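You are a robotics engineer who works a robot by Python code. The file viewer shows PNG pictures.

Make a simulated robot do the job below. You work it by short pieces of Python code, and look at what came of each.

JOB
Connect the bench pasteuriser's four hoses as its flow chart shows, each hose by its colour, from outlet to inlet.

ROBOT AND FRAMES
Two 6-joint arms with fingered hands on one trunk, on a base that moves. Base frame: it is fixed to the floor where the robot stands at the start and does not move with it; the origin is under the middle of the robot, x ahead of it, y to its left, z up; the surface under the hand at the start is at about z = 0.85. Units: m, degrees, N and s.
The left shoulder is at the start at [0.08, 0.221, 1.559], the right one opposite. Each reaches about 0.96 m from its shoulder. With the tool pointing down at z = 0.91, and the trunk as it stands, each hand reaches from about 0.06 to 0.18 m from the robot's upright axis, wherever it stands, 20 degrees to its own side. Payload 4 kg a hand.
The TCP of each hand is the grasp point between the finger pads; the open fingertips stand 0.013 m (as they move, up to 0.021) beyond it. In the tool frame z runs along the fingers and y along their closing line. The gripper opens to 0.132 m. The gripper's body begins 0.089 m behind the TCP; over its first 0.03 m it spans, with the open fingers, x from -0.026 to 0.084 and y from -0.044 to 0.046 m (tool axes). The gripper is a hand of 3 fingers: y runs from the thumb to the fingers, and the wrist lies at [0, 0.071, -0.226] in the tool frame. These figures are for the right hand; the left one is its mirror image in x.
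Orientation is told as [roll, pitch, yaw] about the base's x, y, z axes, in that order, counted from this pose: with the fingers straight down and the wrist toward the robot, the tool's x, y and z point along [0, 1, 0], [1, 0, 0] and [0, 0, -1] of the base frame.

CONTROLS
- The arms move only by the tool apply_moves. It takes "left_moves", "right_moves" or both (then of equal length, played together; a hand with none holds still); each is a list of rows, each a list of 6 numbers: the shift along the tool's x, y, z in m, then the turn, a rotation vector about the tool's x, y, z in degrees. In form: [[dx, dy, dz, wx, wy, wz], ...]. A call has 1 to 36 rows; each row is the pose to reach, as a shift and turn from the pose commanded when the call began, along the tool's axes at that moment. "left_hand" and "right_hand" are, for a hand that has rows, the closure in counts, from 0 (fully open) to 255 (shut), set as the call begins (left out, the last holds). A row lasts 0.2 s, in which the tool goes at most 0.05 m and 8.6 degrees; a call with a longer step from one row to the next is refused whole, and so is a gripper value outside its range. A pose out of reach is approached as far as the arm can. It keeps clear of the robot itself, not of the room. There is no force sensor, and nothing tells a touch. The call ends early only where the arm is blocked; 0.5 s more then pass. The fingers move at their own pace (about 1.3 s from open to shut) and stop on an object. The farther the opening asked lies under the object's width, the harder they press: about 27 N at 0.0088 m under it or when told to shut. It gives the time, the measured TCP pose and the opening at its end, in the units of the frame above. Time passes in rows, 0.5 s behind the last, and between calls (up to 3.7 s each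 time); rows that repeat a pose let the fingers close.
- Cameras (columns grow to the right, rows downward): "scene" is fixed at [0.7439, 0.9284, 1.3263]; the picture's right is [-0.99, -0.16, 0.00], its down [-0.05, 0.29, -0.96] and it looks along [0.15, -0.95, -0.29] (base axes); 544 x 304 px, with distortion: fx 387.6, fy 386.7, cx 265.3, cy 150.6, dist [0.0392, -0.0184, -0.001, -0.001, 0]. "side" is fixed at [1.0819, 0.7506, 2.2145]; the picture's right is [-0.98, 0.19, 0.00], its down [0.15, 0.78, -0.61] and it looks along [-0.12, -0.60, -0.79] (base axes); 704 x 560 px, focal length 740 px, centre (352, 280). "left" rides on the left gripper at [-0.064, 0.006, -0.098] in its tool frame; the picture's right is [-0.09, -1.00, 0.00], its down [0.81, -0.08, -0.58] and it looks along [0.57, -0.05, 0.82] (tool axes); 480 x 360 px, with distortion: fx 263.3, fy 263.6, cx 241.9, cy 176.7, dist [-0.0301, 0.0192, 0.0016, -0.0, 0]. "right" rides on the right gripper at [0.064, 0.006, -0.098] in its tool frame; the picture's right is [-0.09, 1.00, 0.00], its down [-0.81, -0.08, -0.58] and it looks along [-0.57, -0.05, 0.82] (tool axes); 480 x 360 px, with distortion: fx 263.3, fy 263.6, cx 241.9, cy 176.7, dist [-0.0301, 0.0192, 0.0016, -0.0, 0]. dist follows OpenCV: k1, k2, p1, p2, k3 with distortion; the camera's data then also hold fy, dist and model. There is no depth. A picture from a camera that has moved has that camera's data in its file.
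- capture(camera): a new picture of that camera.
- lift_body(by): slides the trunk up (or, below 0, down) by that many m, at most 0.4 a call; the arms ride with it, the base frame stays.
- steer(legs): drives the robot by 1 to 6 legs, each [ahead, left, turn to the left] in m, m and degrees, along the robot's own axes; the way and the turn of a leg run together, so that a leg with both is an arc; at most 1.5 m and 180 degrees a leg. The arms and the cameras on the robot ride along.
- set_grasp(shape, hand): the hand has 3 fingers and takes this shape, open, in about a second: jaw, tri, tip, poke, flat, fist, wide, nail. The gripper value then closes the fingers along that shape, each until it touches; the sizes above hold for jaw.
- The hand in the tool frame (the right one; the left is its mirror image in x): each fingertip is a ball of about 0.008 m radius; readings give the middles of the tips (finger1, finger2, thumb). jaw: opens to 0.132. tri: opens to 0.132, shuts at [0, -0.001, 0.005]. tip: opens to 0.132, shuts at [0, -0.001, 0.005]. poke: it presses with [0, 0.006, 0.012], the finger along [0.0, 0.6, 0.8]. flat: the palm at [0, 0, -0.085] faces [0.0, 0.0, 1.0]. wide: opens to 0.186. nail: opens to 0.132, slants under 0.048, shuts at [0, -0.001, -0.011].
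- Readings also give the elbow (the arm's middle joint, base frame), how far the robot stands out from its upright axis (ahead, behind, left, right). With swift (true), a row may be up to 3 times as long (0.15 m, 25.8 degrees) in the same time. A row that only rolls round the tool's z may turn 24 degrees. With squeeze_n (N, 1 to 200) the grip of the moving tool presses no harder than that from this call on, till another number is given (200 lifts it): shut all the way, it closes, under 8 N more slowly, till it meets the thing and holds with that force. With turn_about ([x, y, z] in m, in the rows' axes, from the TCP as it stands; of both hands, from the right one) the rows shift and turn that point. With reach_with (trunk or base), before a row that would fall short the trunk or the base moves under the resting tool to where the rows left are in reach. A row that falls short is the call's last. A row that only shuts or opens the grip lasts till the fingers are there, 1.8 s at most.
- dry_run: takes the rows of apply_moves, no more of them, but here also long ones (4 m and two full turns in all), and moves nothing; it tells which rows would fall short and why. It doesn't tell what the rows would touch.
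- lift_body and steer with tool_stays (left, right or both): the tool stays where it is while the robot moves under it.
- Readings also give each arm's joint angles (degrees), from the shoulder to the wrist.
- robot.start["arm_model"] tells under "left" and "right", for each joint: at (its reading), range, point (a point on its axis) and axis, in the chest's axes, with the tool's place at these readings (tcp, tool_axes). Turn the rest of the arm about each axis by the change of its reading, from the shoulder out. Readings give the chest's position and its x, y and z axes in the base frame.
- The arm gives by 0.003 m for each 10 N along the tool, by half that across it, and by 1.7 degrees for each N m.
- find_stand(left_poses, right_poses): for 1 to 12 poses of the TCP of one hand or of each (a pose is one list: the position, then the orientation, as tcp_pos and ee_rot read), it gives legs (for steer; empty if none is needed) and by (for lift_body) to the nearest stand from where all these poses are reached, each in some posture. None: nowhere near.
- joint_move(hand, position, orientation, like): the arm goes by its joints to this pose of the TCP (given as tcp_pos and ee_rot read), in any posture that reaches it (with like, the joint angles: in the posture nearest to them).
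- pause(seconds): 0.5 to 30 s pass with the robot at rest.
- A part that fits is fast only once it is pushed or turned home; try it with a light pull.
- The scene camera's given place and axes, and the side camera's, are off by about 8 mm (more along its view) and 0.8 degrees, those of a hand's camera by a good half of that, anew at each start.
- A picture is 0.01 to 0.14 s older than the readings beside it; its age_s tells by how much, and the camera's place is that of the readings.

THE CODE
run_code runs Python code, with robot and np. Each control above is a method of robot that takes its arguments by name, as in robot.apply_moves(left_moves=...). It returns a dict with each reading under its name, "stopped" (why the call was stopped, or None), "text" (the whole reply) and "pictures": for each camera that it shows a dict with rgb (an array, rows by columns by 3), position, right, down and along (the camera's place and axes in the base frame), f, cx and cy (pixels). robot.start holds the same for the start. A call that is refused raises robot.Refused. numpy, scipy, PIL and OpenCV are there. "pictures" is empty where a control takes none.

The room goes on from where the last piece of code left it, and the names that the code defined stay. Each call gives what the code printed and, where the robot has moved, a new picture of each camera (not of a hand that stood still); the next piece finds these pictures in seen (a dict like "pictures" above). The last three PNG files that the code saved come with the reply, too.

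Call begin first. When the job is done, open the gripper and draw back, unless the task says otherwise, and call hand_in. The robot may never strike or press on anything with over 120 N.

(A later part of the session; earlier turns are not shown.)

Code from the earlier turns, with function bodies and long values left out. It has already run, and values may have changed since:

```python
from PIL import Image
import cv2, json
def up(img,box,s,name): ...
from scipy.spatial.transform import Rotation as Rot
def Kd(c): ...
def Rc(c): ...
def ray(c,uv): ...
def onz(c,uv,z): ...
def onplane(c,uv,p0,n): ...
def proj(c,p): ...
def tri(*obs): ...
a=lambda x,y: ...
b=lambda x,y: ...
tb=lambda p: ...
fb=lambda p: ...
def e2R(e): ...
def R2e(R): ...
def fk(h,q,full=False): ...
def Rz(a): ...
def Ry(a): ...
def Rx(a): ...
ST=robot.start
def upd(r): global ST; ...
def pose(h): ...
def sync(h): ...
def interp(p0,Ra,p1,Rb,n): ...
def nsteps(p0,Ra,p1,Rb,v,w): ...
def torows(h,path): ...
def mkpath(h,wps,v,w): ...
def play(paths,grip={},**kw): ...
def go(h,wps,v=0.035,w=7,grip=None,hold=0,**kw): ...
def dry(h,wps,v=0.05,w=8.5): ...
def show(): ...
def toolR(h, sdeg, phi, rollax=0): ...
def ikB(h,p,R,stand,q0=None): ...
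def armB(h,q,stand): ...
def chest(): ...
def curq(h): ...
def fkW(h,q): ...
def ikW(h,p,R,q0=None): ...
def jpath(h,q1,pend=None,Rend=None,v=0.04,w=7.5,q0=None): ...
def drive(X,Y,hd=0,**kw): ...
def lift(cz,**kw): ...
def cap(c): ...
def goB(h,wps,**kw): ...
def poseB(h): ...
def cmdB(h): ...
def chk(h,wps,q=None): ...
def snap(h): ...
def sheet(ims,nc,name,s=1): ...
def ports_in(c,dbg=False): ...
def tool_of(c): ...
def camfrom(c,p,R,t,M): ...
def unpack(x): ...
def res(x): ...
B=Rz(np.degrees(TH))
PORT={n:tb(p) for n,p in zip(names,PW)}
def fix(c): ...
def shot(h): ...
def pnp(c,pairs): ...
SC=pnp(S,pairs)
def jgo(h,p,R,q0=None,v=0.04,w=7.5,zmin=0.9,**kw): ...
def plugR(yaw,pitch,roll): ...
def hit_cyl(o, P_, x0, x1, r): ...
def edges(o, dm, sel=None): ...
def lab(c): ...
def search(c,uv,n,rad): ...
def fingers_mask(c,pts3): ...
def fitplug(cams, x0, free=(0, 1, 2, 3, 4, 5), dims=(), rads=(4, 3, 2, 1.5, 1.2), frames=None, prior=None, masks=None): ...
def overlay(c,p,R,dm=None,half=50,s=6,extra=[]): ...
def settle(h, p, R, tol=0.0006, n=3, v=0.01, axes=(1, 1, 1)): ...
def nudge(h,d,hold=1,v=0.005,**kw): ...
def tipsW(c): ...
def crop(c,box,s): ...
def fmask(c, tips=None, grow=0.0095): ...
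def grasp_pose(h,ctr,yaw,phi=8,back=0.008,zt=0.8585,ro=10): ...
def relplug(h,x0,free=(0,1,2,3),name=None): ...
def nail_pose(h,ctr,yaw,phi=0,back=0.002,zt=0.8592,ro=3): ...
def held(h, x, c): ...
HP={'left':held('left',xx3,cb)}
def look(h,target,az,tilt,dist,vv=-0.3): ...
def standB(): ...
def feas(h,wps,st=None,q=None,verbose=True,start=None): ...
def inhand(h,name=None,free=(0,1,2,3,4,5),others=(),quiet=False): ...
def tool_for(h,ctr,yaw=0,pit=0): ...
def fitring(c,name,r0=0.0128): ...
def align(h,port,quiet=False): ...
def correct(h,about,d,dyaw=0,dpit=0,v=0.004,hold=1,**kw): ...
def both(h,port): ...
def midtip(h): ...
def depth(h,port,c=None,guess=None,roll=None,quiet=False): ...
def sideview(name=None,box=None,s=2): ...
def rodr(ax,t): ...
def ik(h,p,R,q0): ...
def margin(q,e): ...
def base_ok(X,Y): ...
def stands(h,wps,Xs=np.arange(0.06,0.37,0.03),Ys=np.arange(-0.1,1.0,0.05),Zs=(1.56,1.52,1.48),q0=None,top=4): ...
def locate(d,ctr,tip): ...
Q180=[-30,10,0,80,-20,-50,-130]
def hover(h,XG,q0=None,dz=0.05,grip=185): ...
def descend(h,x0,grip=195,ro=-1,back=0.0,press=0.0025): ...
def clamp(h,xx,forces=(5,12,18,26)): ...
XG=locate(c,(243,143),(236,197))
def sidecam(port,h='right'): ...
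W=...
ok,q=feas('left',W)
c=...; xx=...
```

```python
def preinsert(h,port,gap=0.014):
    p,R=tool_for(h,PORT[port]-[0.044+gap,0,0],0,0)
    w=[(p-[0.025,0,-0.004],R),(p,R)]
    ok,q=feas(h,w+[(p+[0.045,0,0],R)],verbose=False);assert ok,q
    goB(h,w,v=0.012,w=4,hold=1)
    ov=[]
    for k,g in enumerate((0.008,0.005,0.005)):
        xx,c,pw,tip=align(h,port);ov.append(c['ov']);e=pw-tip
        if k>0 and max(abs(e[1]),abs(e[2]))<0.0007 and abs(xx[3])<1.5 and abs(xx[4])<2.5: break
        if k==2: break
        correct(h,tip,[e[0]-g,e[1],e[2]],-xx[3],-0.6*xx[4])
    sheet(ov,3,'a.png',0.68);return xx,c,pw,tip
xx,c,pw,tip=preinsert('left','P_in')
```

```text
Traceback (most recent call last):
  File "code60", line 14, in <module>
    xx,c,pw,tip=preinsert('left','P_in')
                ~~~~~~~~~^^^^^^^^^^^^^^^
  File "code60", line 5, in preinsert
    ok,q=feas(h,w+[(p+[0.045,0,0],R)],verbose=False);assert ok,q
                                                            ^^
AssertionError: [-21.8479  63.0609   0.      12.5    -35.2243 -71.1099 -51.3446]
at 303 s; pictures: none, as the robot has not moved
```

```python
lift(1.48,tool_stays='left');show()
xx,c=inhand('left')
xx,c,pw,tip=preinsert('left','P_in')
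```

```text
left B [0.7996 0.3287 0.9306] rot [   0.2   -0.2 -110.3] open 0.0162 q [-28.6, 7.7, 0.0, 95.7, -41.1, -105.4, -92.3]
right B [ 0.7925 -0.0023  1.0402] rot [-25.1  -0.1  89.5] open 0.0277 q [-7.5, -7.5, 0.0, 128.0, -43.5, -98.7, -88.3]
robot B [0.3187 0.2483] 0.1451682054925456 chest z 1.4814 t 304.4
plug [  0.8007   0.3291   0.9417 -20.5777  -3.1862 -11.757 ] 0.25 tips [[-12.7, -14.9, 1.6], [10.5, -15.1, -0.9], [-0.8, 14.4, 2.8]] open 0.0162
plug [  0.9123   0.3103   0.897    0.5542   1.2754 -10.0896] 0.22 tips [[-14.8, -15.0, 2.6], [9.5, -15.4, 1.4], [-1.8, 14.1, 4.7]] open 0.0162
P_in [ 0.   0.2 -0.7] tip-port mm [-13.5   2.4  -3.2] yaw,pitch [0.6 1.3]
plug [  0.9174   0.3087   0.8999  -0.5738   1.6811 -11.8159] 0.22 tips [[-14.0, -14.8, 1.7], [10.3, -15.1, 0.9], [-1.3, 14.3, 4.0]] open 0.0162
P_in [ 0.   0.4 -1. ] tip-port mm [-8.4 -0.4 -0.4] yaw,pitch [-0.6  1.7]
at 310 s; pictures: scene, right, left, side, a.png
```

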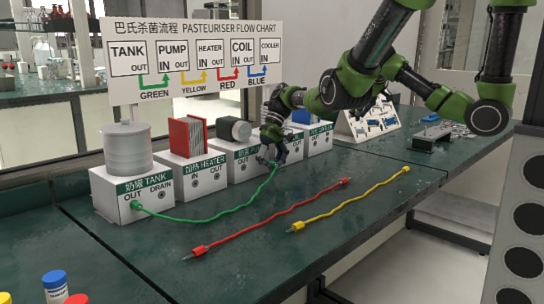

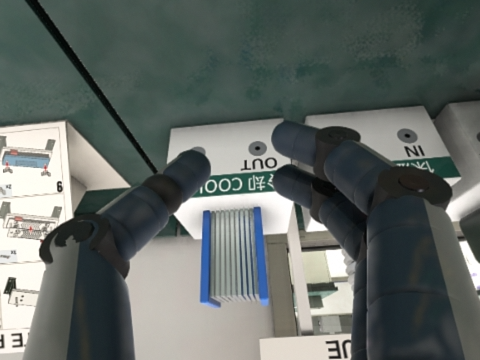

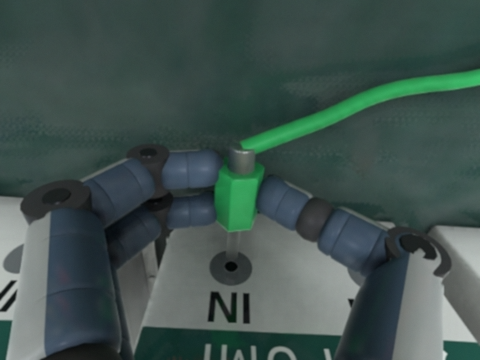

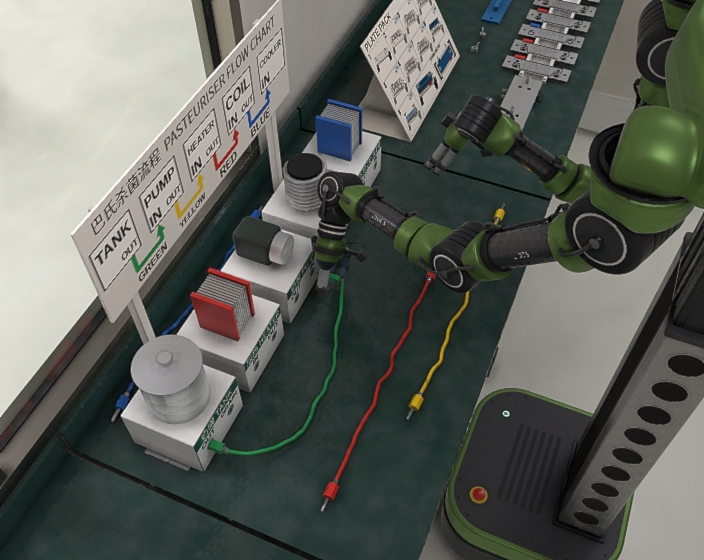

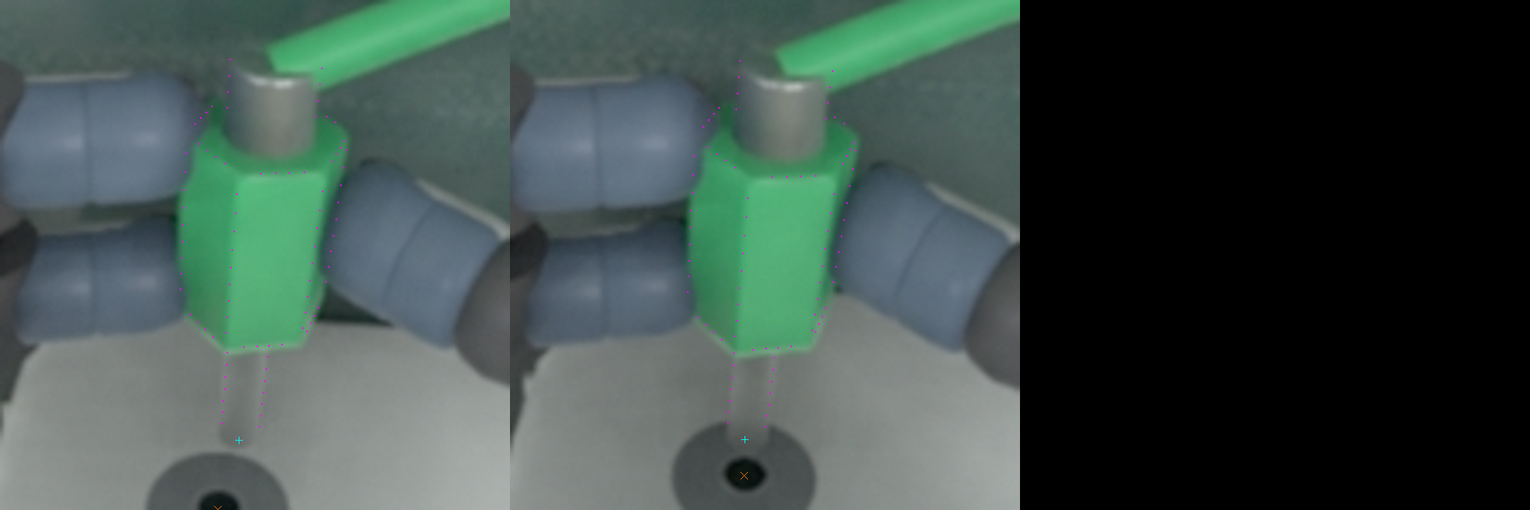

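```python
correct('left',tip,[0.004,0.0003,0.0002],0.4,-1.8,hold=1)
xx,c,pw,tip=align('left','P_in');ov=[c['ov']]
nudge('left',[0.012,0,0],v=0.003,hold=1)
xx,c,pw,tip=align('left','P_in');ov.append(c['ov']);print(poseB('left')[0]-cmdB('left')[0],R2e(poseB('left')[1]))
sheet(ov,2,'a.png',0.8)
```

```text
plug [  0.9213   0.3086   0.8989  -0.3747  -0.2155 -11.4462] 0.23 tips [[-14.1, -14.8, 1.8], [10.2, -15.1, 1.0], [-1.3, 14.3, 4.1]] open 0.0162
P_in [ 0.  -0.4 -0.3] tip-port mm [-4.5  0.5 -0.5] yaw,pitch [-0.4 -0.2]
plug [  0.9311   0.3091   0.9014  -1.0005   0.0652 -14.0766] 0.24 tips [[-12.6, -15.4, -0.6], [11.7, -15.4, -1.3], [0.1, 14.6, -0.0]] open 0.0156
P_in [ 0.   0.1 -0.4] tip-port mm [ 5.3 -0.1  1.8] yaw,pitch [-1.   0.1]
[-0.0008  0.0029 -0.0009] [ -0.6     -0.5    -89.8548]
at 313 s; pictures: scene, left, side, a.png
```

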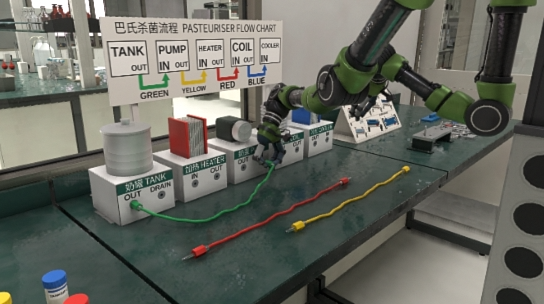

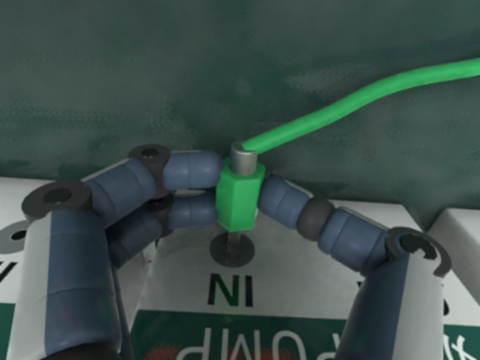

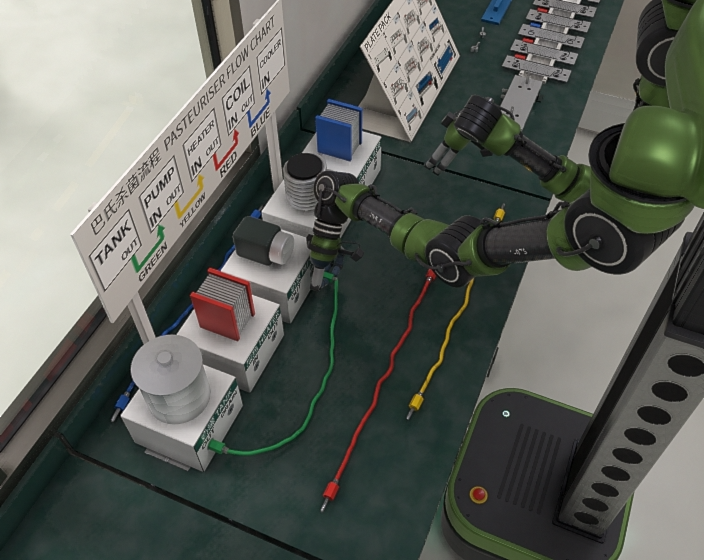

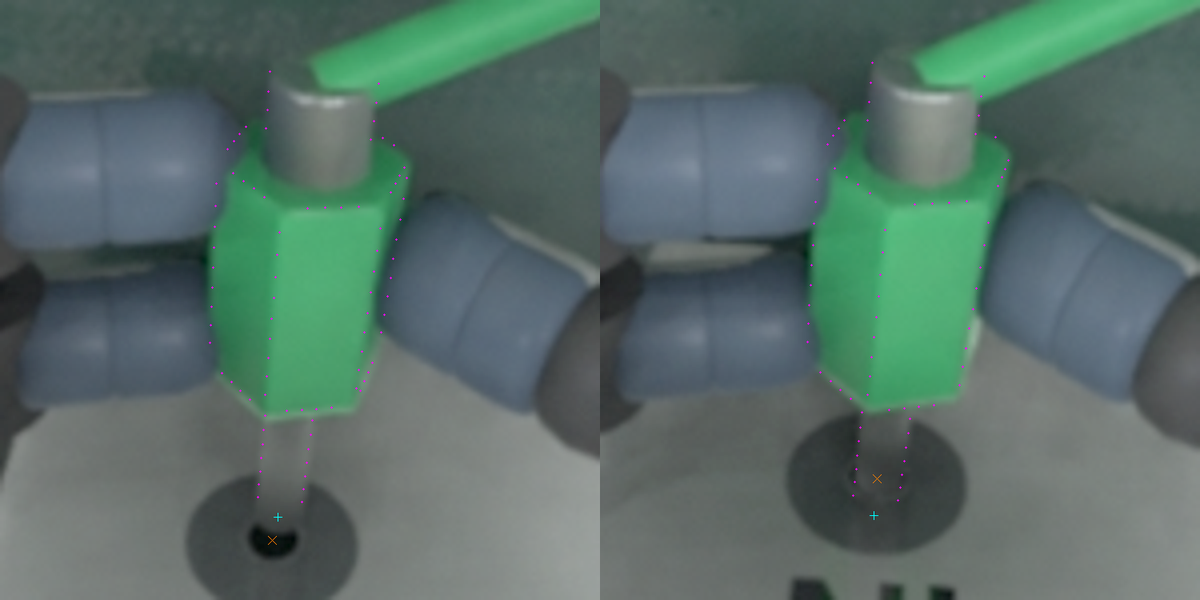

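```python
def regrip(h,port,dep,tilt=8):
    # open, then put the hand at the rear of the half-inserted plug
    nudge(h,[0,0,0],hold=4,**{h+'_hand':195})
    dep,xx,c=depth(h,port,guess=(dep/1000-.002,dep/1000+.002),roll=(-18,0,18))
    yw=-7 if h=='left' else 7
    R=toolR(h,yw,tilt);mid=xx[:3]+[-0.010,0,0.0];p=mid-R@np.array([0,0,-0.0115])
    pc,Rc_=cmdB(h);off=pc-tb(c['p']);dR=R@(B.T@c['R']).T
    goB(h,[(pc+[-0.005,0,0],Rc_),(p+off,dR@Rc_)],v=0.004,w=2,hold=1)
    dep2,xx,c=depth(h,port,guess=(dep/1000,),roll=(xx[5],));print('mid rel plug',((tb(c['p']+c['R']@[0,0,-0.0115])-xx[:3])*1000).round(1))
    return dep2,xx,c
nudge('left',[0.009,0,0],v=0.003,hold=1)
dep,xx,c=depth('left','P_in',guess=(0.014,0.017),roll=(-14,));ov=[c['ov']];print(poseB('left')[0]-cmdB('left')[0])
dep,xx,c=regrip('left','P_in',dep);ov.append(c['ov']);sheet(ov,2,'a.png',0.8)
```

```text
P_in depth mm 12.7 yaw,roll [ -1.2 -14. ] score 3.81
[-0.0033  0.001  -0.0029]
P_in depth mm 12.0 yaw,roll [ -1.2 -14.6] score 3.51
OFF left [-0.0013  0.0044 -0.0005] 0.6011835602082688
P_in depth mm 12.1 yaw,roll [ -1.3 -16.5] score 3.79
mid rel plug [-9.6  0.9  0.3]
at 320 s; pictures: scene, left, side, a.png
```

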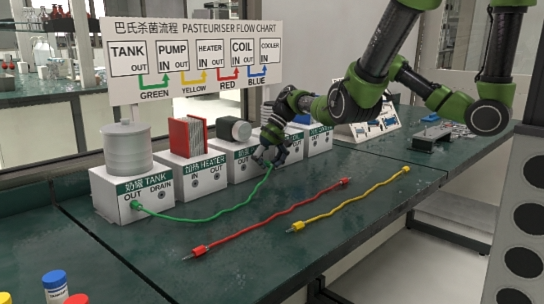

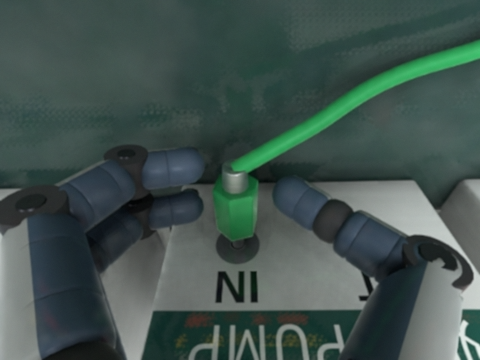

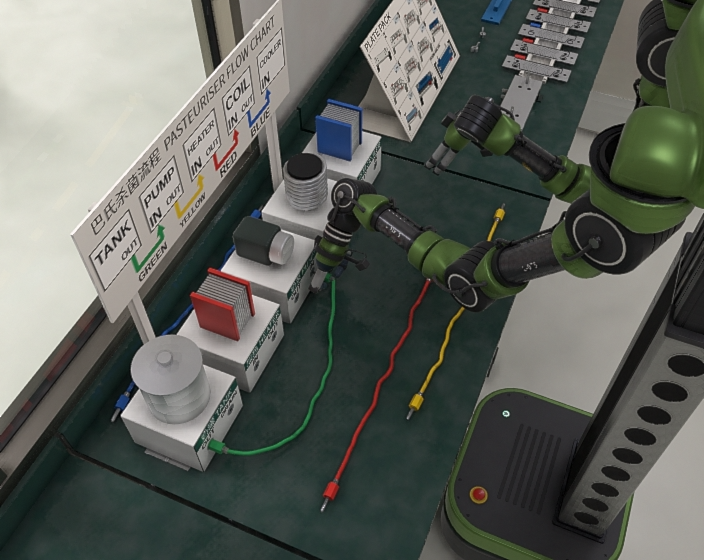

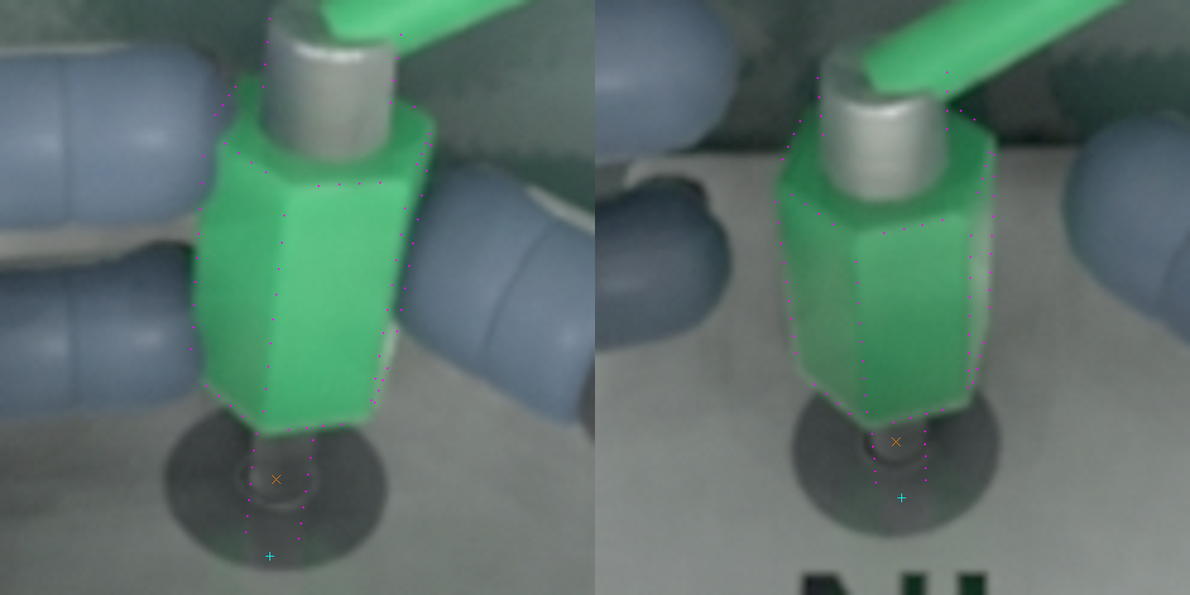

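```python
def pushhome(h,port,dep,ro,maxlag=0.009,sq=22):
    off0=poseB(h)[0]-cmdB(h)[0]
    nudge(h,[0,0,0],squeeze_n=sq,hold=6,**{h+'_hand':255})
    c=shot(h);x0=tb(c['p'])[0];d0=dep;done=0;ov=[]
    for k in range(10):
        st=min(0.006,max(0.002,(30-dep)/1000*0.7))
        nudge(h,[st,0,0],v=0.003,hold=1);c=shot(h);c['tips']=ST[h+'_fingertips']
        est=d0/1000+tb(c['p'])[0]-x0
        dn,xx,c=depth(h,port,c,guess=(min(est,.03),min(est,.03)-.0025),roll=(ro,ro-6),quiet=True);ro=xx[5];ov.append(c['ov'])
        lag=-(tb(c['p'])-cmdB(h)[0]-off0)
        print('depth',round(dn,1),'by hand',round(est*1000,1),'lag',(lag*1000).round(1),'open',ST[h+'_opening'],'yaw,roll',xx[[3,5]].round(1))
        done=done+1 if dn>29.4 else 0;dep=dn
        if done>=2 or lag[0]>maxlag: break
    sheet(ov[-3:],3,'a.png',0.68);return dep,xx,lag
dep,xx,lag=pushhome('left','P_in',dep,xx[5])
```

```text
depth 15.7 by hand 16.1 lag [2.  1.9 0.3] open 0.0133 yaw,roll [ -0.9 -17.9]
depth 18.7 by hand 19.8 lag [4.3 1.8 1.4] open 0.0133 yaw,roll [ -0.6 -18.6]
depth 25.2 by hand 25.9 lag [4.2 1.9 2. ] open 0.0134 yaw,roll [  0.8 -20.6]
depth 28.5 by hand 30.2 lag [3.2 1.7 2.4] open 0.0134 yaw,roll [ -0.2 -19.6]
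depth 28.5 by hand 29.9 lag [5.5 1.6 2.6] open 0.0134 yaw,roll [  0.2 -19.6]
depth 28.6 by hand 31.0 lag [6.4 2.1 2.4] open 0.014 yaw,roll [  0.  -19.6]
depth 29.0 by hand 31.2 lag [8.2 1.9 2.5] open 0.0141 yaw,roll [ -0.  -19.6]
depth 29.4 by hand 32.5 lag [8.9 1.9 3.2] open 0.0141 yaw,roll [ -0.2 -19.4]
depth 29.6 by hand 33.0 lag [10.4  2.8  3.7] open 0.0138 yaw,roll [ -0.4 -19.1]
at 333 s; pictures: scene, left, side, a.png
```

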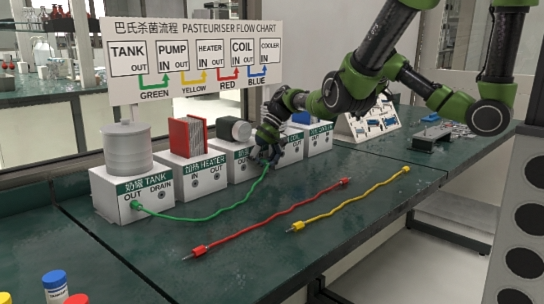

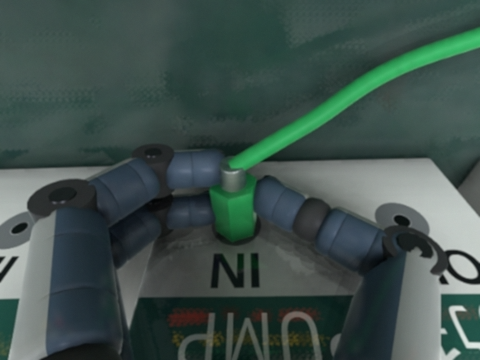

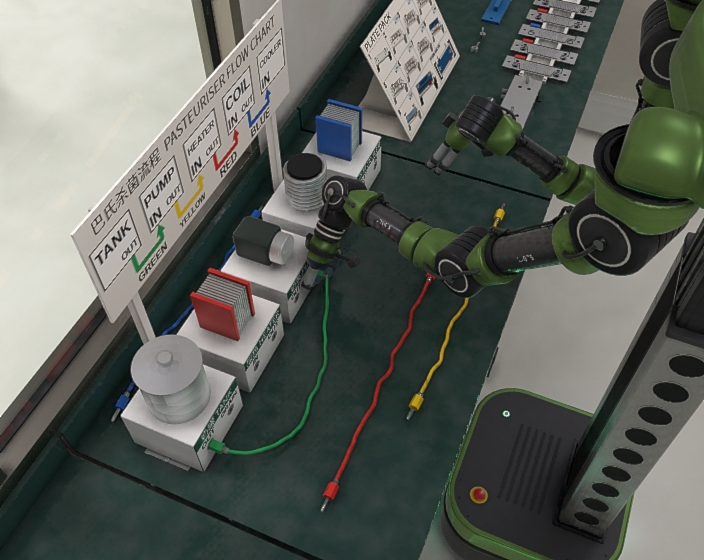

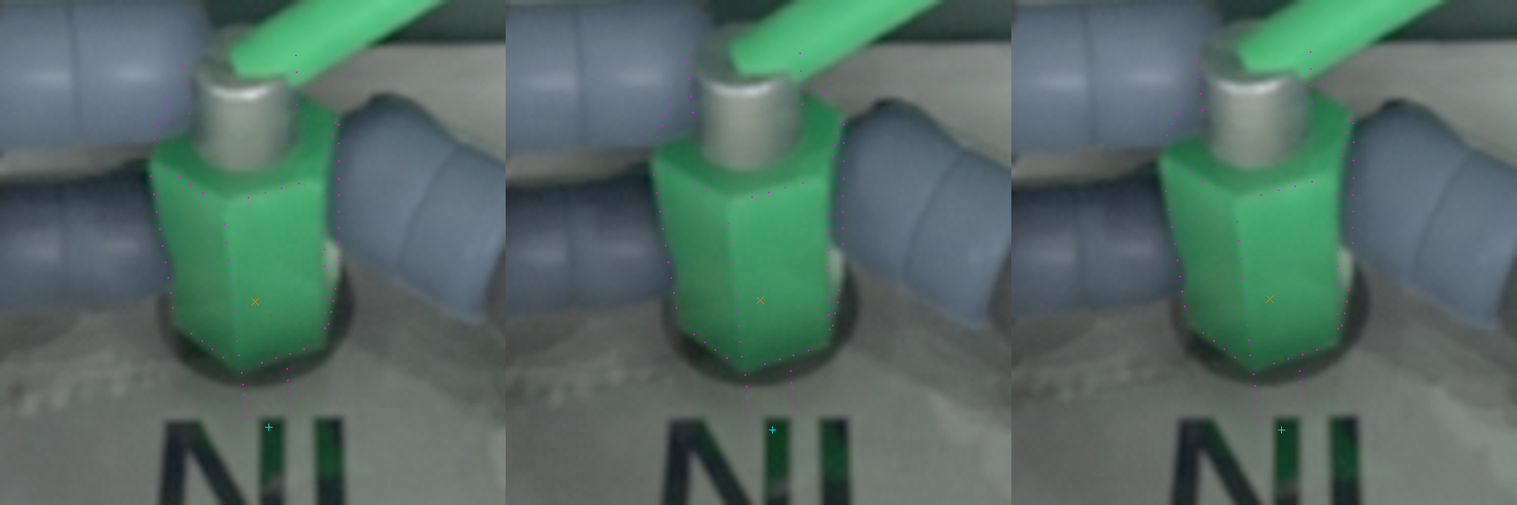

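```python
def finish(h,port,lag,ro):
    nudge(h,-np.array(lag)*[1,1,1]+[-0.0005,0,0],v=0.004,hold=0)
    nudge(h,[0,0,0],hold=3,**{h+'_hand':200})
    d1,xx,c=depth(h,port,guess=(0.027,0.03),roll=(ro,));ov=[c['ov']];xa=tb(c['p'])[0]
    nudge(h,[0,0,0],squeeze_n=3,hold=8,**{h+'_hand':255})
    nudge(h,[-0.004,0,0],v=0.002,hold=1)
    nudge(h,[0,0,0],hold=3,squeeze_n=30,**{h+'_hand':195})
    d2,xx,c=depth(h,port,guess=(0.024,0.027,0.03),roll=(ro,));ov.append(c['ov']);print('hand went back',round((xa-tb(c['p'])[0])*1000,1))
    sheet(ov,2,'a.png',0.8);return d2
finish('left','P_in',lag,xx[5])
```

```text
P_in depth mm 29.2 yaw,roll [ -0.3 -20.1] score 2.78
P_in depth mm 30.1 yaw,roll [  0.1 -21.5] score 2.81
hand went back 4.0
at 342 s; pictures: scene, left, side, a.png
```

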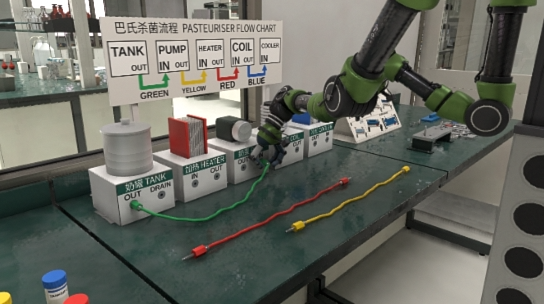

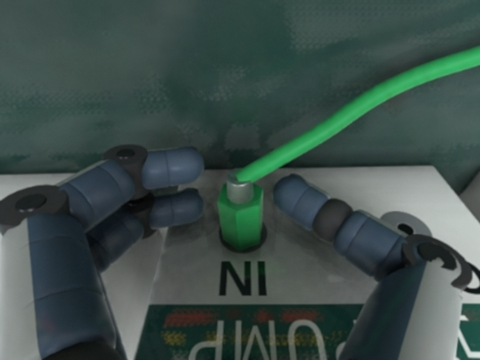

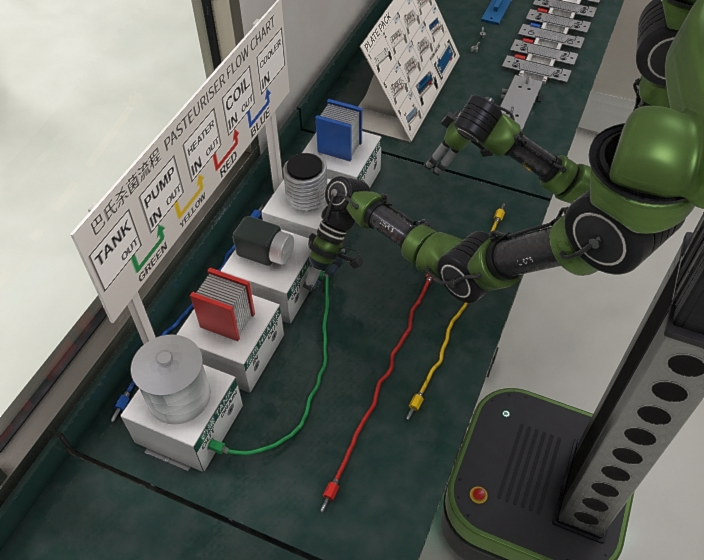

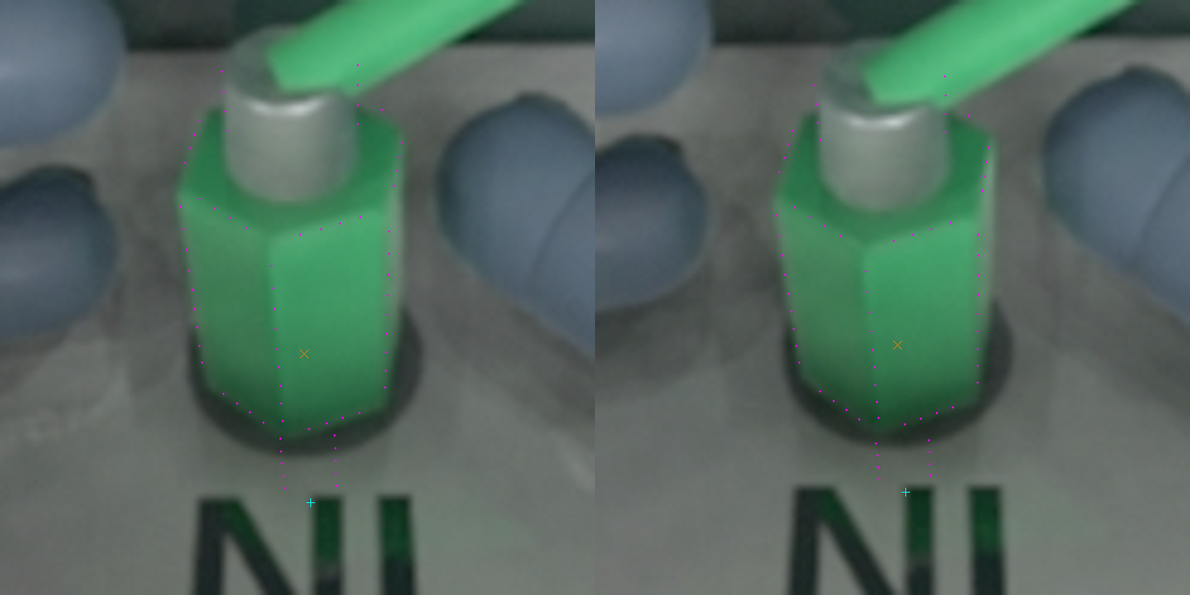

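```python
def retreat(h):
    nudge(h,[0,0,0],hold=2,**{h+'_hand':185})
    pc,Rc_=cmdB(h)
    goB(h,[(pc+[-0.006,0,0.004],Rc_),(pc+[-0.02,0,0.045],Rc_)],v=0.012)
    goB(h,[([0.84,pc[1],1.03],toolR(h,0,20))],v=0.03)
retreat('left')
d=sideview('a.png',(300,150,600,540),3)
print('card',tb(onz(d,(410,140),.85)),tb(onz(d,(460,55),.85)),tb(tri((d,(360,48)),(SC,(331,79)))[0]),'clamp',tb(onz(d,(505,145),.85)))
```

```text
OFF left [ 0.0029  0.0032 -0.0055] 0.6125041059951543
card [ 0.9338 -0.2422  0.85  ] [ 0.9279 -0.6587  0.85  ] [ 1.0739 -0.2277  1.1155] clamp [ 0.6898 -0.324   0.85  ]
at 346 s; pictures: scene, left, side, a.png
```

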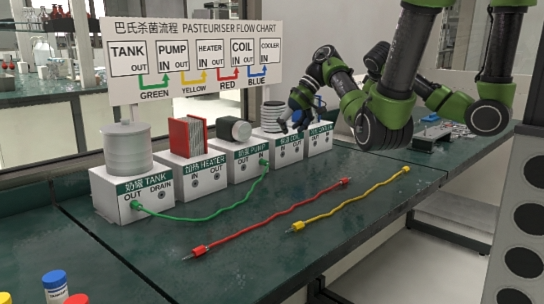

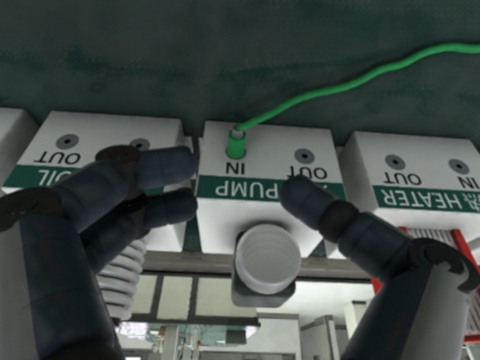

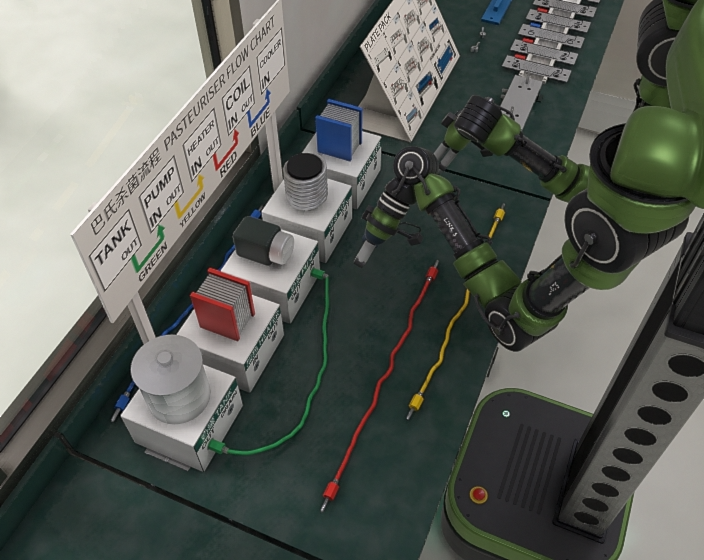

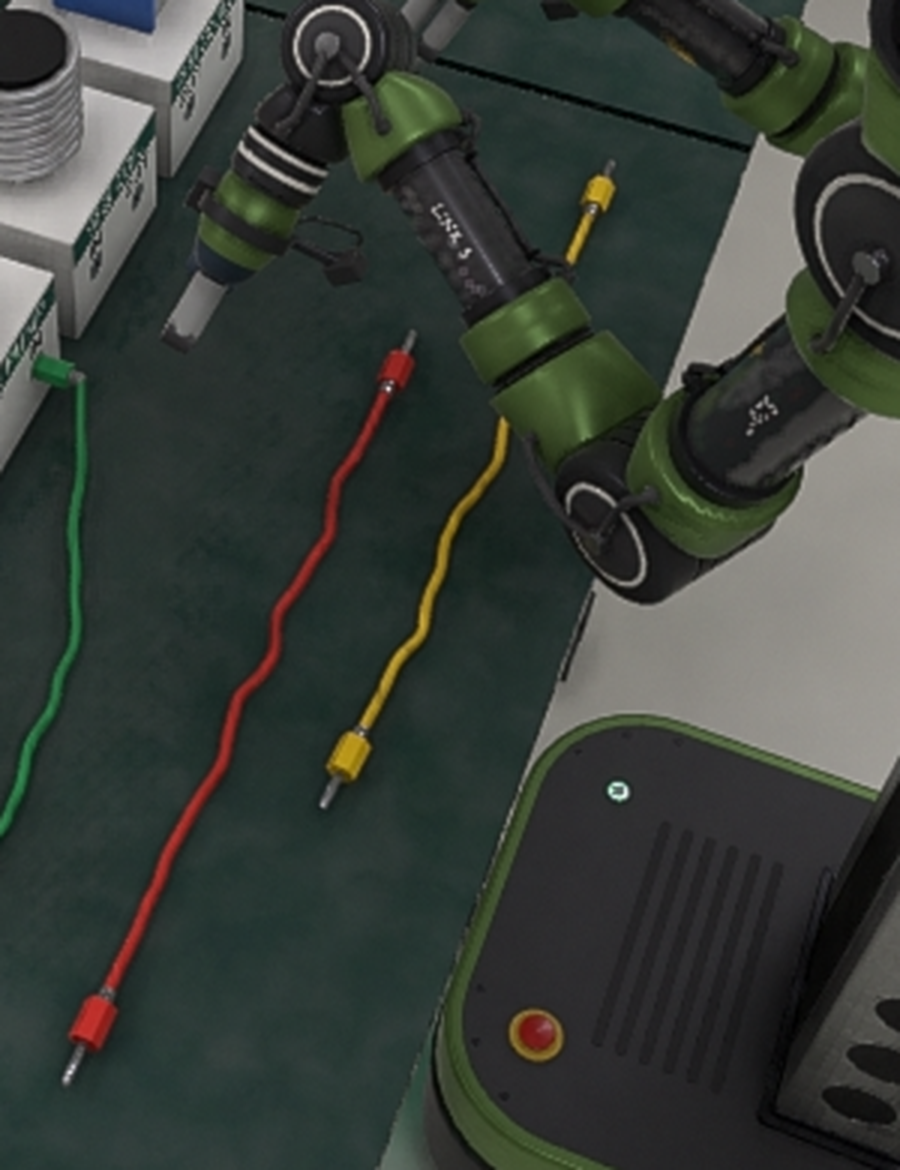

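```python
XG=locate(d,(499.3,213.7),(503.3,203));print(XG)
for h,q0 in(('left',Q180),('right',[30,20,0,60,-30,-110,-30])):
    gp,gR=nail_pose(h,XG,XG[3],back=0,ro=-1)
    W=[(gp+[0,0,0.06],gR),(gp-[0,0,.003],gR),([0.68,0.0,0.93],toolR(h,-65,0)),([0.76,0.12,0.95],toolR(h,-35,0)),([0.80,0.25,0.95],toolR(h,-10,0))]
    print(h,stands(h,W,q0=q0,top=6))
    W2=[([0.80,0.25,0.95],toolR(h,-10,0)),([0.88,0.388,0.91],toolR(h,0,0)),([0.955,0.388,0.89],toolR(h,0,0))]
    print(h,stands(h,W2,top=6))
    print(h,stands(h,W+W2,q0=q0,top=6))
```

```text
[  0.6313  -0.066    0.859  -88.3776   0.       0.    ]
left [(11.2, 13.5, 0.3, 0.15, 1.56), (11.1, 15.7, 0.27, 0.15, 1.56), (11.0, 18.2, 0.24, 0.15, 1.56), (11.0, 12.9, 0.24, 0.15, 1.52), (10.8, 15.6, 0.21, 0.15, 1.52), (10.8, 12.3, 0.18, 0.2, 1.48)]
left [(10.7, 11.5, 0.33, 0.15, 1.56), (8.8, 9.6, 0.36, 0.15, 1.56), (8.3, 8.7, 0.33, 0.2, 1.56), (7.5, 8.3, 0.3, 0.15, 1.52), (6.0, 6.5, 0.36, 0.2, 1.56), (5.6, 6.4, 0.33, 0.15, 1.52)]
left [(10.7, 11.5, 0.33, 0.15, 1.56), (8.8, 9.6, 0.36, 0.15, 1.56), (8.3, 8.7, 0.33, 0.2, 1.56), (7.5, 8.3, 0.3, 0.15, 1.52), (6.0, 6.5, 0.36, 0.2, 1.56), (5.6, 6.4, 0.33, 0.15, 1.52)]
right [(3.9, 5.9, 0.36, 0.5, 1.56), (3.8, 5.9, 0.24, 0.5, 1.56), (3.1, 5.1, 0.33, 0.5, 1.56), (2.9, 5.0, 0.27, 0.5, 1.56), (2.7, 4.8, 0.3, 0.5, 1.56), (0.6, 2.3, 0.36, 0.45, 1.56)]
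right [(8.9, 10.9, 0.36, 0.5, 1.56), (4.6, 6.6, 0.33, 0.5, 1.52), (3.8, 5.9, 0.36, 0.5, 1.52), (0.8, 2.4, 0.33, 0.45, 1.52), (0.7, 2.7, 0.3, 0.5, 1.48), (-0.1, 1.5, 0.36, 0.45, 1.56)]
right [(3.9, 5.9, 0.36, 0.5, 1.56), (-0.1, 1.5, 0.36, 0.45, 1.56), (-1.8, 0.2, 0.36, 0.5, 1.52)]
at 346 s; pictures: none, as the robot has not moved
```

```python
print(tb(onz(d,(497,348),0.06)),tb(onz(d,(488,376),0.06)))
lift(1.55)
w=[([0.72,-0.20,1.13],toolR('right',-20,25))];ok,q=feas('right',w)
if ok: goB('right',w)
drive(0.32,0.15,0);show()
c=hover('left',XG,Q180)
```

```text
[ 0.5577 -0.2179  0.06  ] [ 0.5538 -0.0997  0.06  ]
right [0.32 0.25 0.15 1.55] [ 0.72 -0.2   1.13] [  27.   -9.    0.  133.  -37.  -94. -101.] 0.0 True
left B [0.8448 0.2118 1.0907] rot [ 19.6   0.3 -90.4] open 0.036 q [-32.3, 11.8, 0.0, 104.3, -49.2, -115.3, -73.3]
right B [ 0.7229 -0.2952  1.1307] rot [-24.9   0.1  70. ] open 0.0277 q [26.3, -7.7, 0.0, 132.6, -37.3, -94.3, -100.5]
robot B [0.3166 0.1542] 0.1451682054925456 chest z 1.5476 t 351.4
at 356 s; pictures: scene, right, left, side
```

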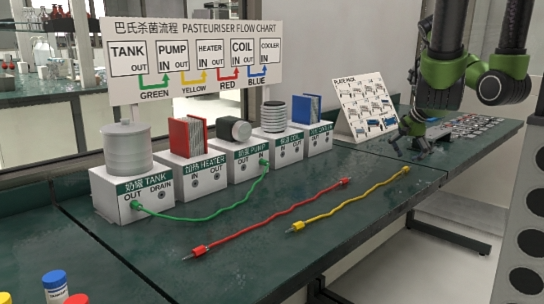

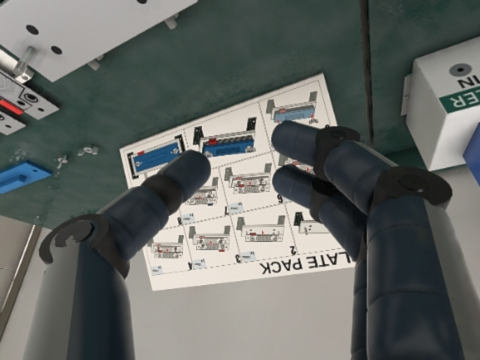

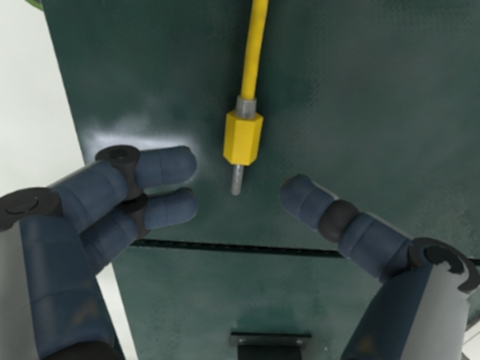

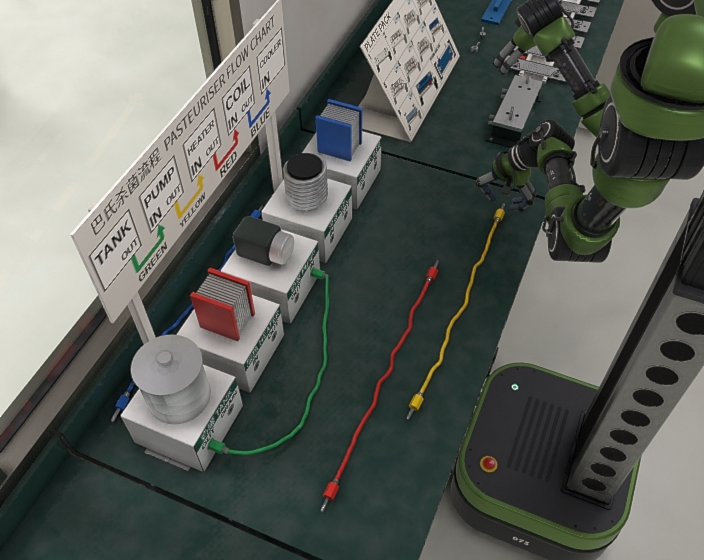

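```python
d=sideview('a.png',(440,310,580,450),7)
st=standB()
im=np.array(Image.open('a.png'))
for z in(0.05,):
    for (x_,y_) in [(0.29,-0.19),(0.26,-0.26),(0.19,-0.29),(0,-0.29),(0.29,0),(0.29,0.19)]:
        q=(proj(d,fb([st[0]+x_,st[1]+y_,z]))-[440,310]+.5)*7;cv2.circle(im,tuple(q.astype(int)),4,(255,0,255),-1)
Image.fromarray(im).save('a.png')
up(cap('scene')['rgb'],(250,220,544,304),4,'b.png')
print(tb(onz(SC,(311,280),0.25)),tb(onz(SC,(350,303),0.08)),tb(onz(SC,(322,291),0.08)))
```

```text
[ 0.9864 -0.0193  0.25  ] [ 0.8877 -0.198   0.08  ] [ 1.0351 -0.1775  0.08  ]
at 356 s; pictures: a.png, b.png
```

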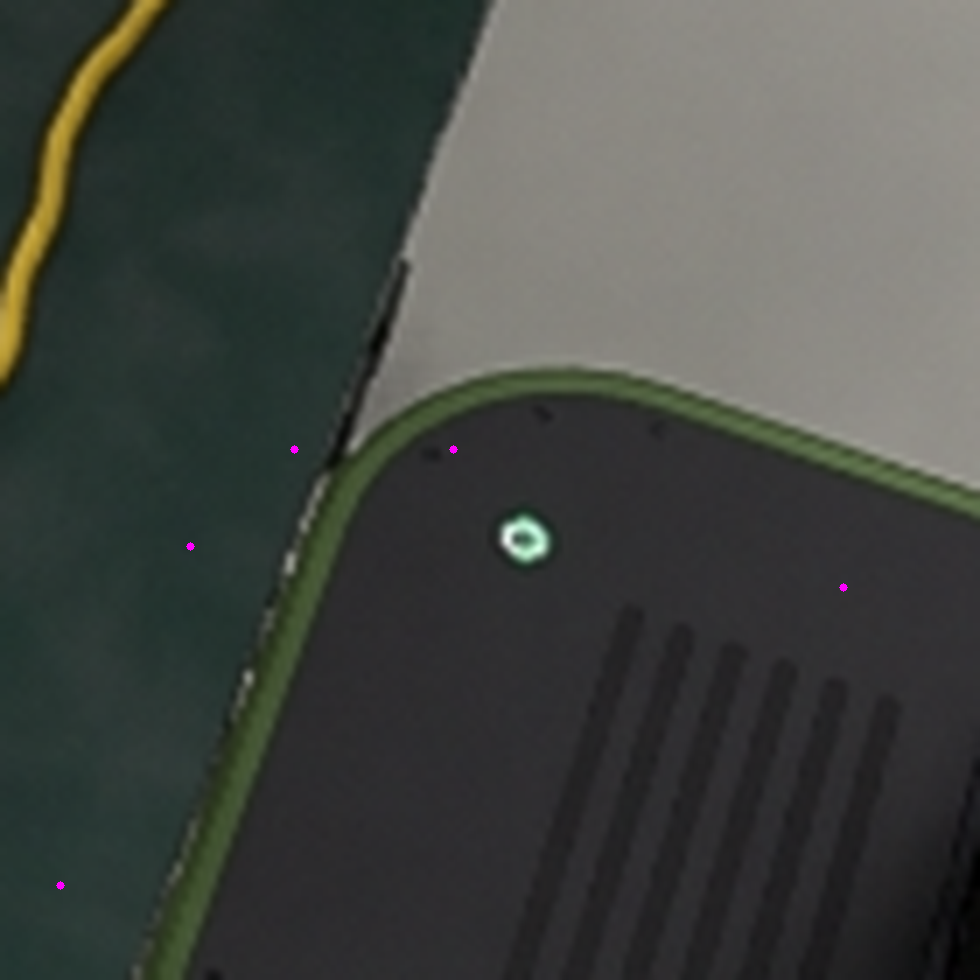

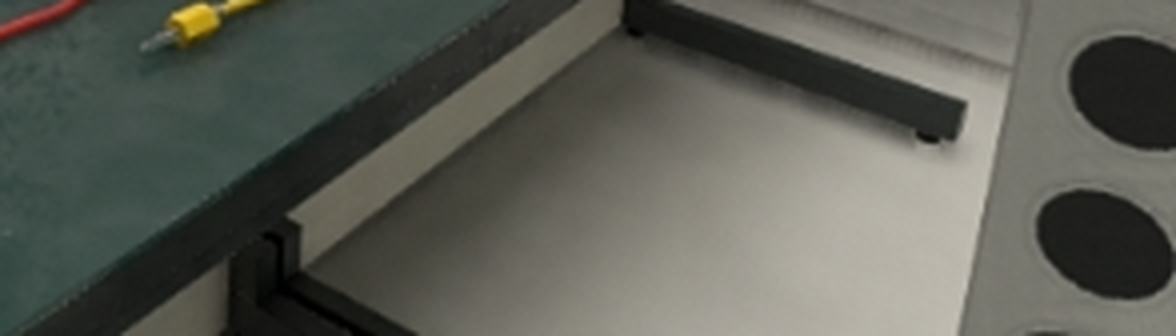

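```python
def base_ok(X,Y): return X<=0.19 or (0.195<=Y<=0.51 and X<=0.36)
drive(st[0],0.20,st[2],tool_stays='left');show()
c=shot('left')
xx,c=descend('left',XG)
xx,c=clamp('left',xx)
```

```text
left B [ 0.6314 -0.0695  0.8976] rot [  -0.2    0.9 -178.3] open 0.036 q [-72.0, 23.3, 0.0, 56.9, -41.6, -72.0, -95.9]
right B [ 0.7229 -0.2516  1.129 ] rot [-24.9   0.   69.9] open 0.0277 q [26.2, -7.7, 0.0, 132.5, -37.3, -94.4, -100.5]
robot B [0.3183 0.2016] -0.05483179450745723 chest z 1.5475 t 358.0
plug [  0.6338  -0.0668   0.859  -89.5891   0.       0.    ] 0.23 tips [[-10.0, -29.2, 50.3], [13.8, -28.8, 49.8], [1.2, 24.9, 52.6]] open 0.036
plug [  0.6339  -0.0653   0.8588 -89.8708   0.       0.    ] 0.24 tips [[-11.4, -25.0, 13.6], [13.1, -23.7, 14.6], [-0.0, 24.2, 16.6]] open 0.0312
corr [  0.6   0.7 -14.8] -0.2
plug [  0.6349  -0.0648   0.8594 -89.9765   0.       0.    ] 0.32 tips [[-9.9, -21.5, -1.7], [14.2, -22.4, -1.1], [1.8, 24.1, 2.5]] open 0.0318
plug [  0.6354  -0.0651   0.8601 -89.1082   0.       0.    ] 0.3 tips [[-9.4, -16.4, -1.7], [14.9, -17.4, -2.0], [2.9, 17.7, 0.9]] open 0.0193
plug [  0.6347  -0.0643   0.8649 -89.0131  -1.8074  -1.4927] 0.23 tips [[-10.8, -17.3, 0.0], [14.1, -17.2, -1.2], [2.2, 18.0, 2.1]] open 0.0187
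plug [  0.6349  -0.0642   0.8656 -89.1571  -2.5934  -8.65  ] 0.23 tips [[-10.6, -15.5, 0.9], [14.3, -15.5, -0.9], [2.1, 16.3, 1.4]] open 0.0174
plug [  0.6346  -0.0643   0.8658 -89.2442  -2.6721  -8.6523] 0.23 tips [[-10.7, -15.2, 0.7], [14.2, -15.2, -1.1], [2.0, 15.7, 0.9]] open 0.0168
plug [  0.6345  -0.0642   0.8662 -89.352   -2.6323  -8.7905] 0.22 tips [[-10.5, -15.2, 0.3], [14.2, -14.5, -1.3], [2.9, 15.2, 1.6]] open 0.0167
at 373 s; pictures: scene, right, left, side, a.png
```

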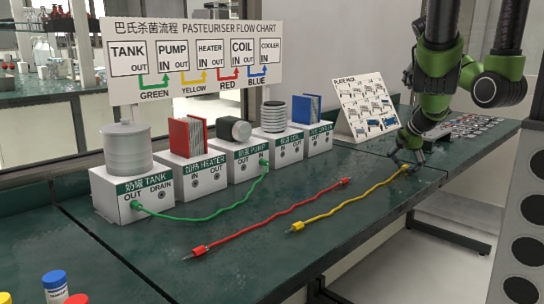

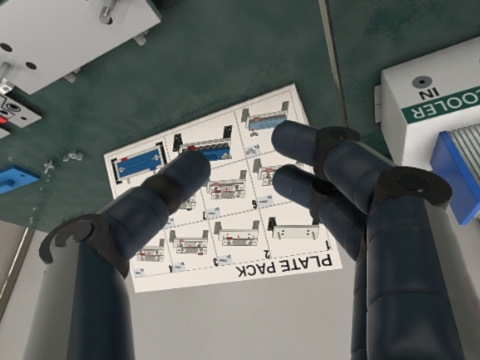

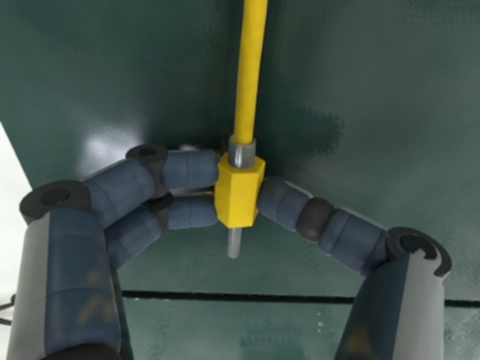

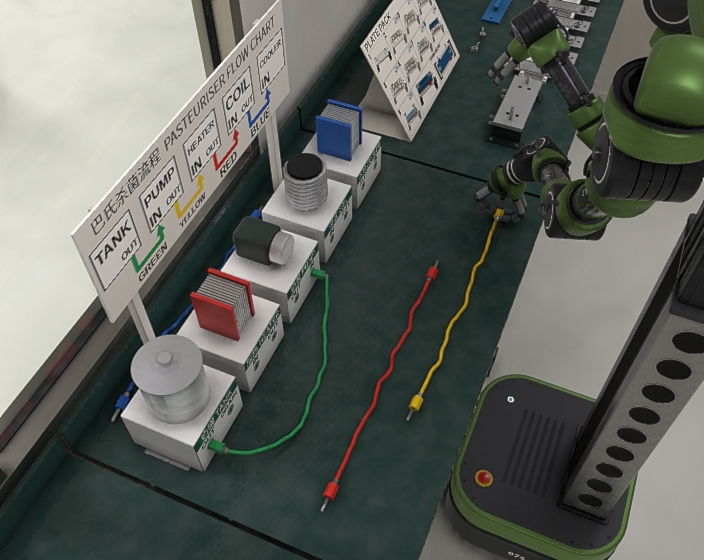

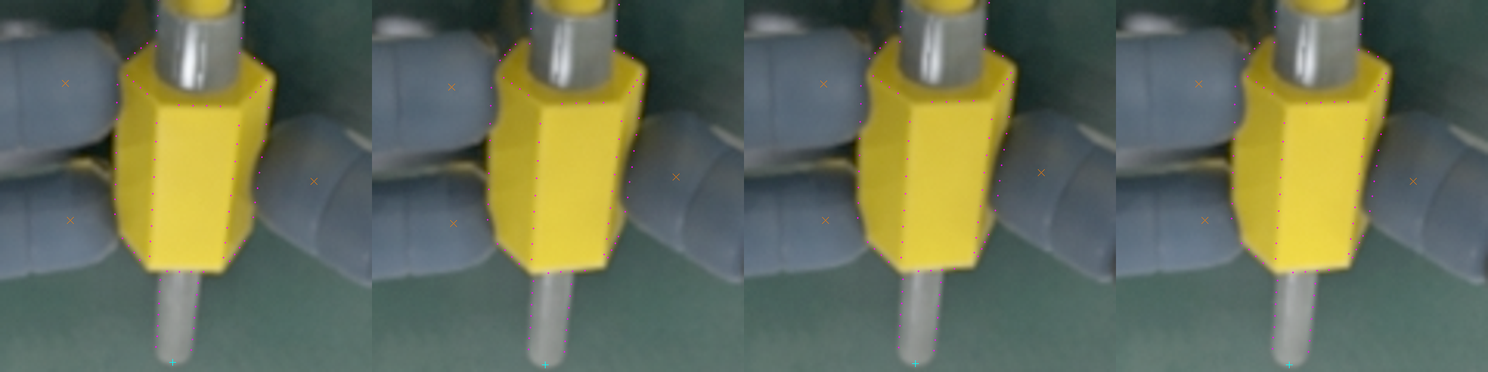

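```python
def redo(h,shift):
    nudge(h,[0,0,-0.0065],v=0.004,hold=0)
    nudge(h,[0,0,0],hold=3,**{h+'_hand':197})
    nudge(h,[0,0,0.004],hold=0)
    t,M=HP[h];p,R=poseB(h);x0=np.r_[(p+R@t)[:2],0.859,np.degrees(np.arctan2(*(R@M)[[1,0],0])),0,0]
    xx,c=relplug(h,x0,free=(0,1,2,3))
    gp,gR=nail_pose(h,xx,xx[3],back=shift,ro=-1);dd=gp-tb(c['p'])
    nudge(h,dd*[1,1,0],hold=0);nudge(h,[0,0,-0.0065],v=0.004,hold=1)
    xx,c=relplug(h,xx,free=(0,1,2,3));return xx,c
xx,c=redo('left',0.0008)
xx,c=clamp('left',xx)
```

```text
plug [  0.6343  -0.0629   0.8592 -89.2613   0.       0.    ] 0.3 tips [[-9.2, -23.0, 2.7], [14.9, -22.7, 2.6], [3.2, 26.1, 3.7]] open 0.03
plug [  0.6339  -0.0635   0.859  -89.3608   0.       0.    ] 0.34 tips [[-12.8, -22.8, -1.0], [11.3, -22.4, -1.1], [-0.7, 23.4, 1.2]] open 0.0305
plug [  0.6349  -0.0623   0.8611 -87.5978   0.       0.    ] 0.29 tips [[-10.1, -15.4, -4.3], [13.2, -16.2, -2.9], [2.5, 17.6, -0.9]] open 0.0195
plug [  0.6361  -0.0632   0.8644 -89.9061  -2.0585  -4.0604] 0.23 tips [[-11.7, -17.1, -1.1], [11.6, -17.0, -0.5], [-0.4, 16.4, 1.7]] open 0.0187
plug [  0.6357  -0.0628   0.8652 -90.2085  -2.6633  -6.5837] 0.23 tips [[-12.1, -15.8, 0.1], [12.4, -15.6, -1.9], [-0.0, 17.3, 1.6]] open 0.0168
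plug [  0.6357  -0.063    0.8651 -90.292   -2.7197  -6.9729] 0.25 tips [[-12.3, -15.8, 0.2], [12.2, -15.6, -1.8], [-0.3, 15.4, 2.0]] open 0.0162
plug [  0.6357  -0.0631   0.8653 -90.318   -3.1626  -7.9204] 0.24 tips [[-12.3, -14.8, -0.9], [11.6, -14.4, -0.5], [-0.4, 15.4, 1.8]] open 0.0155
at 389 s; pictures: scene, side, a.png
```

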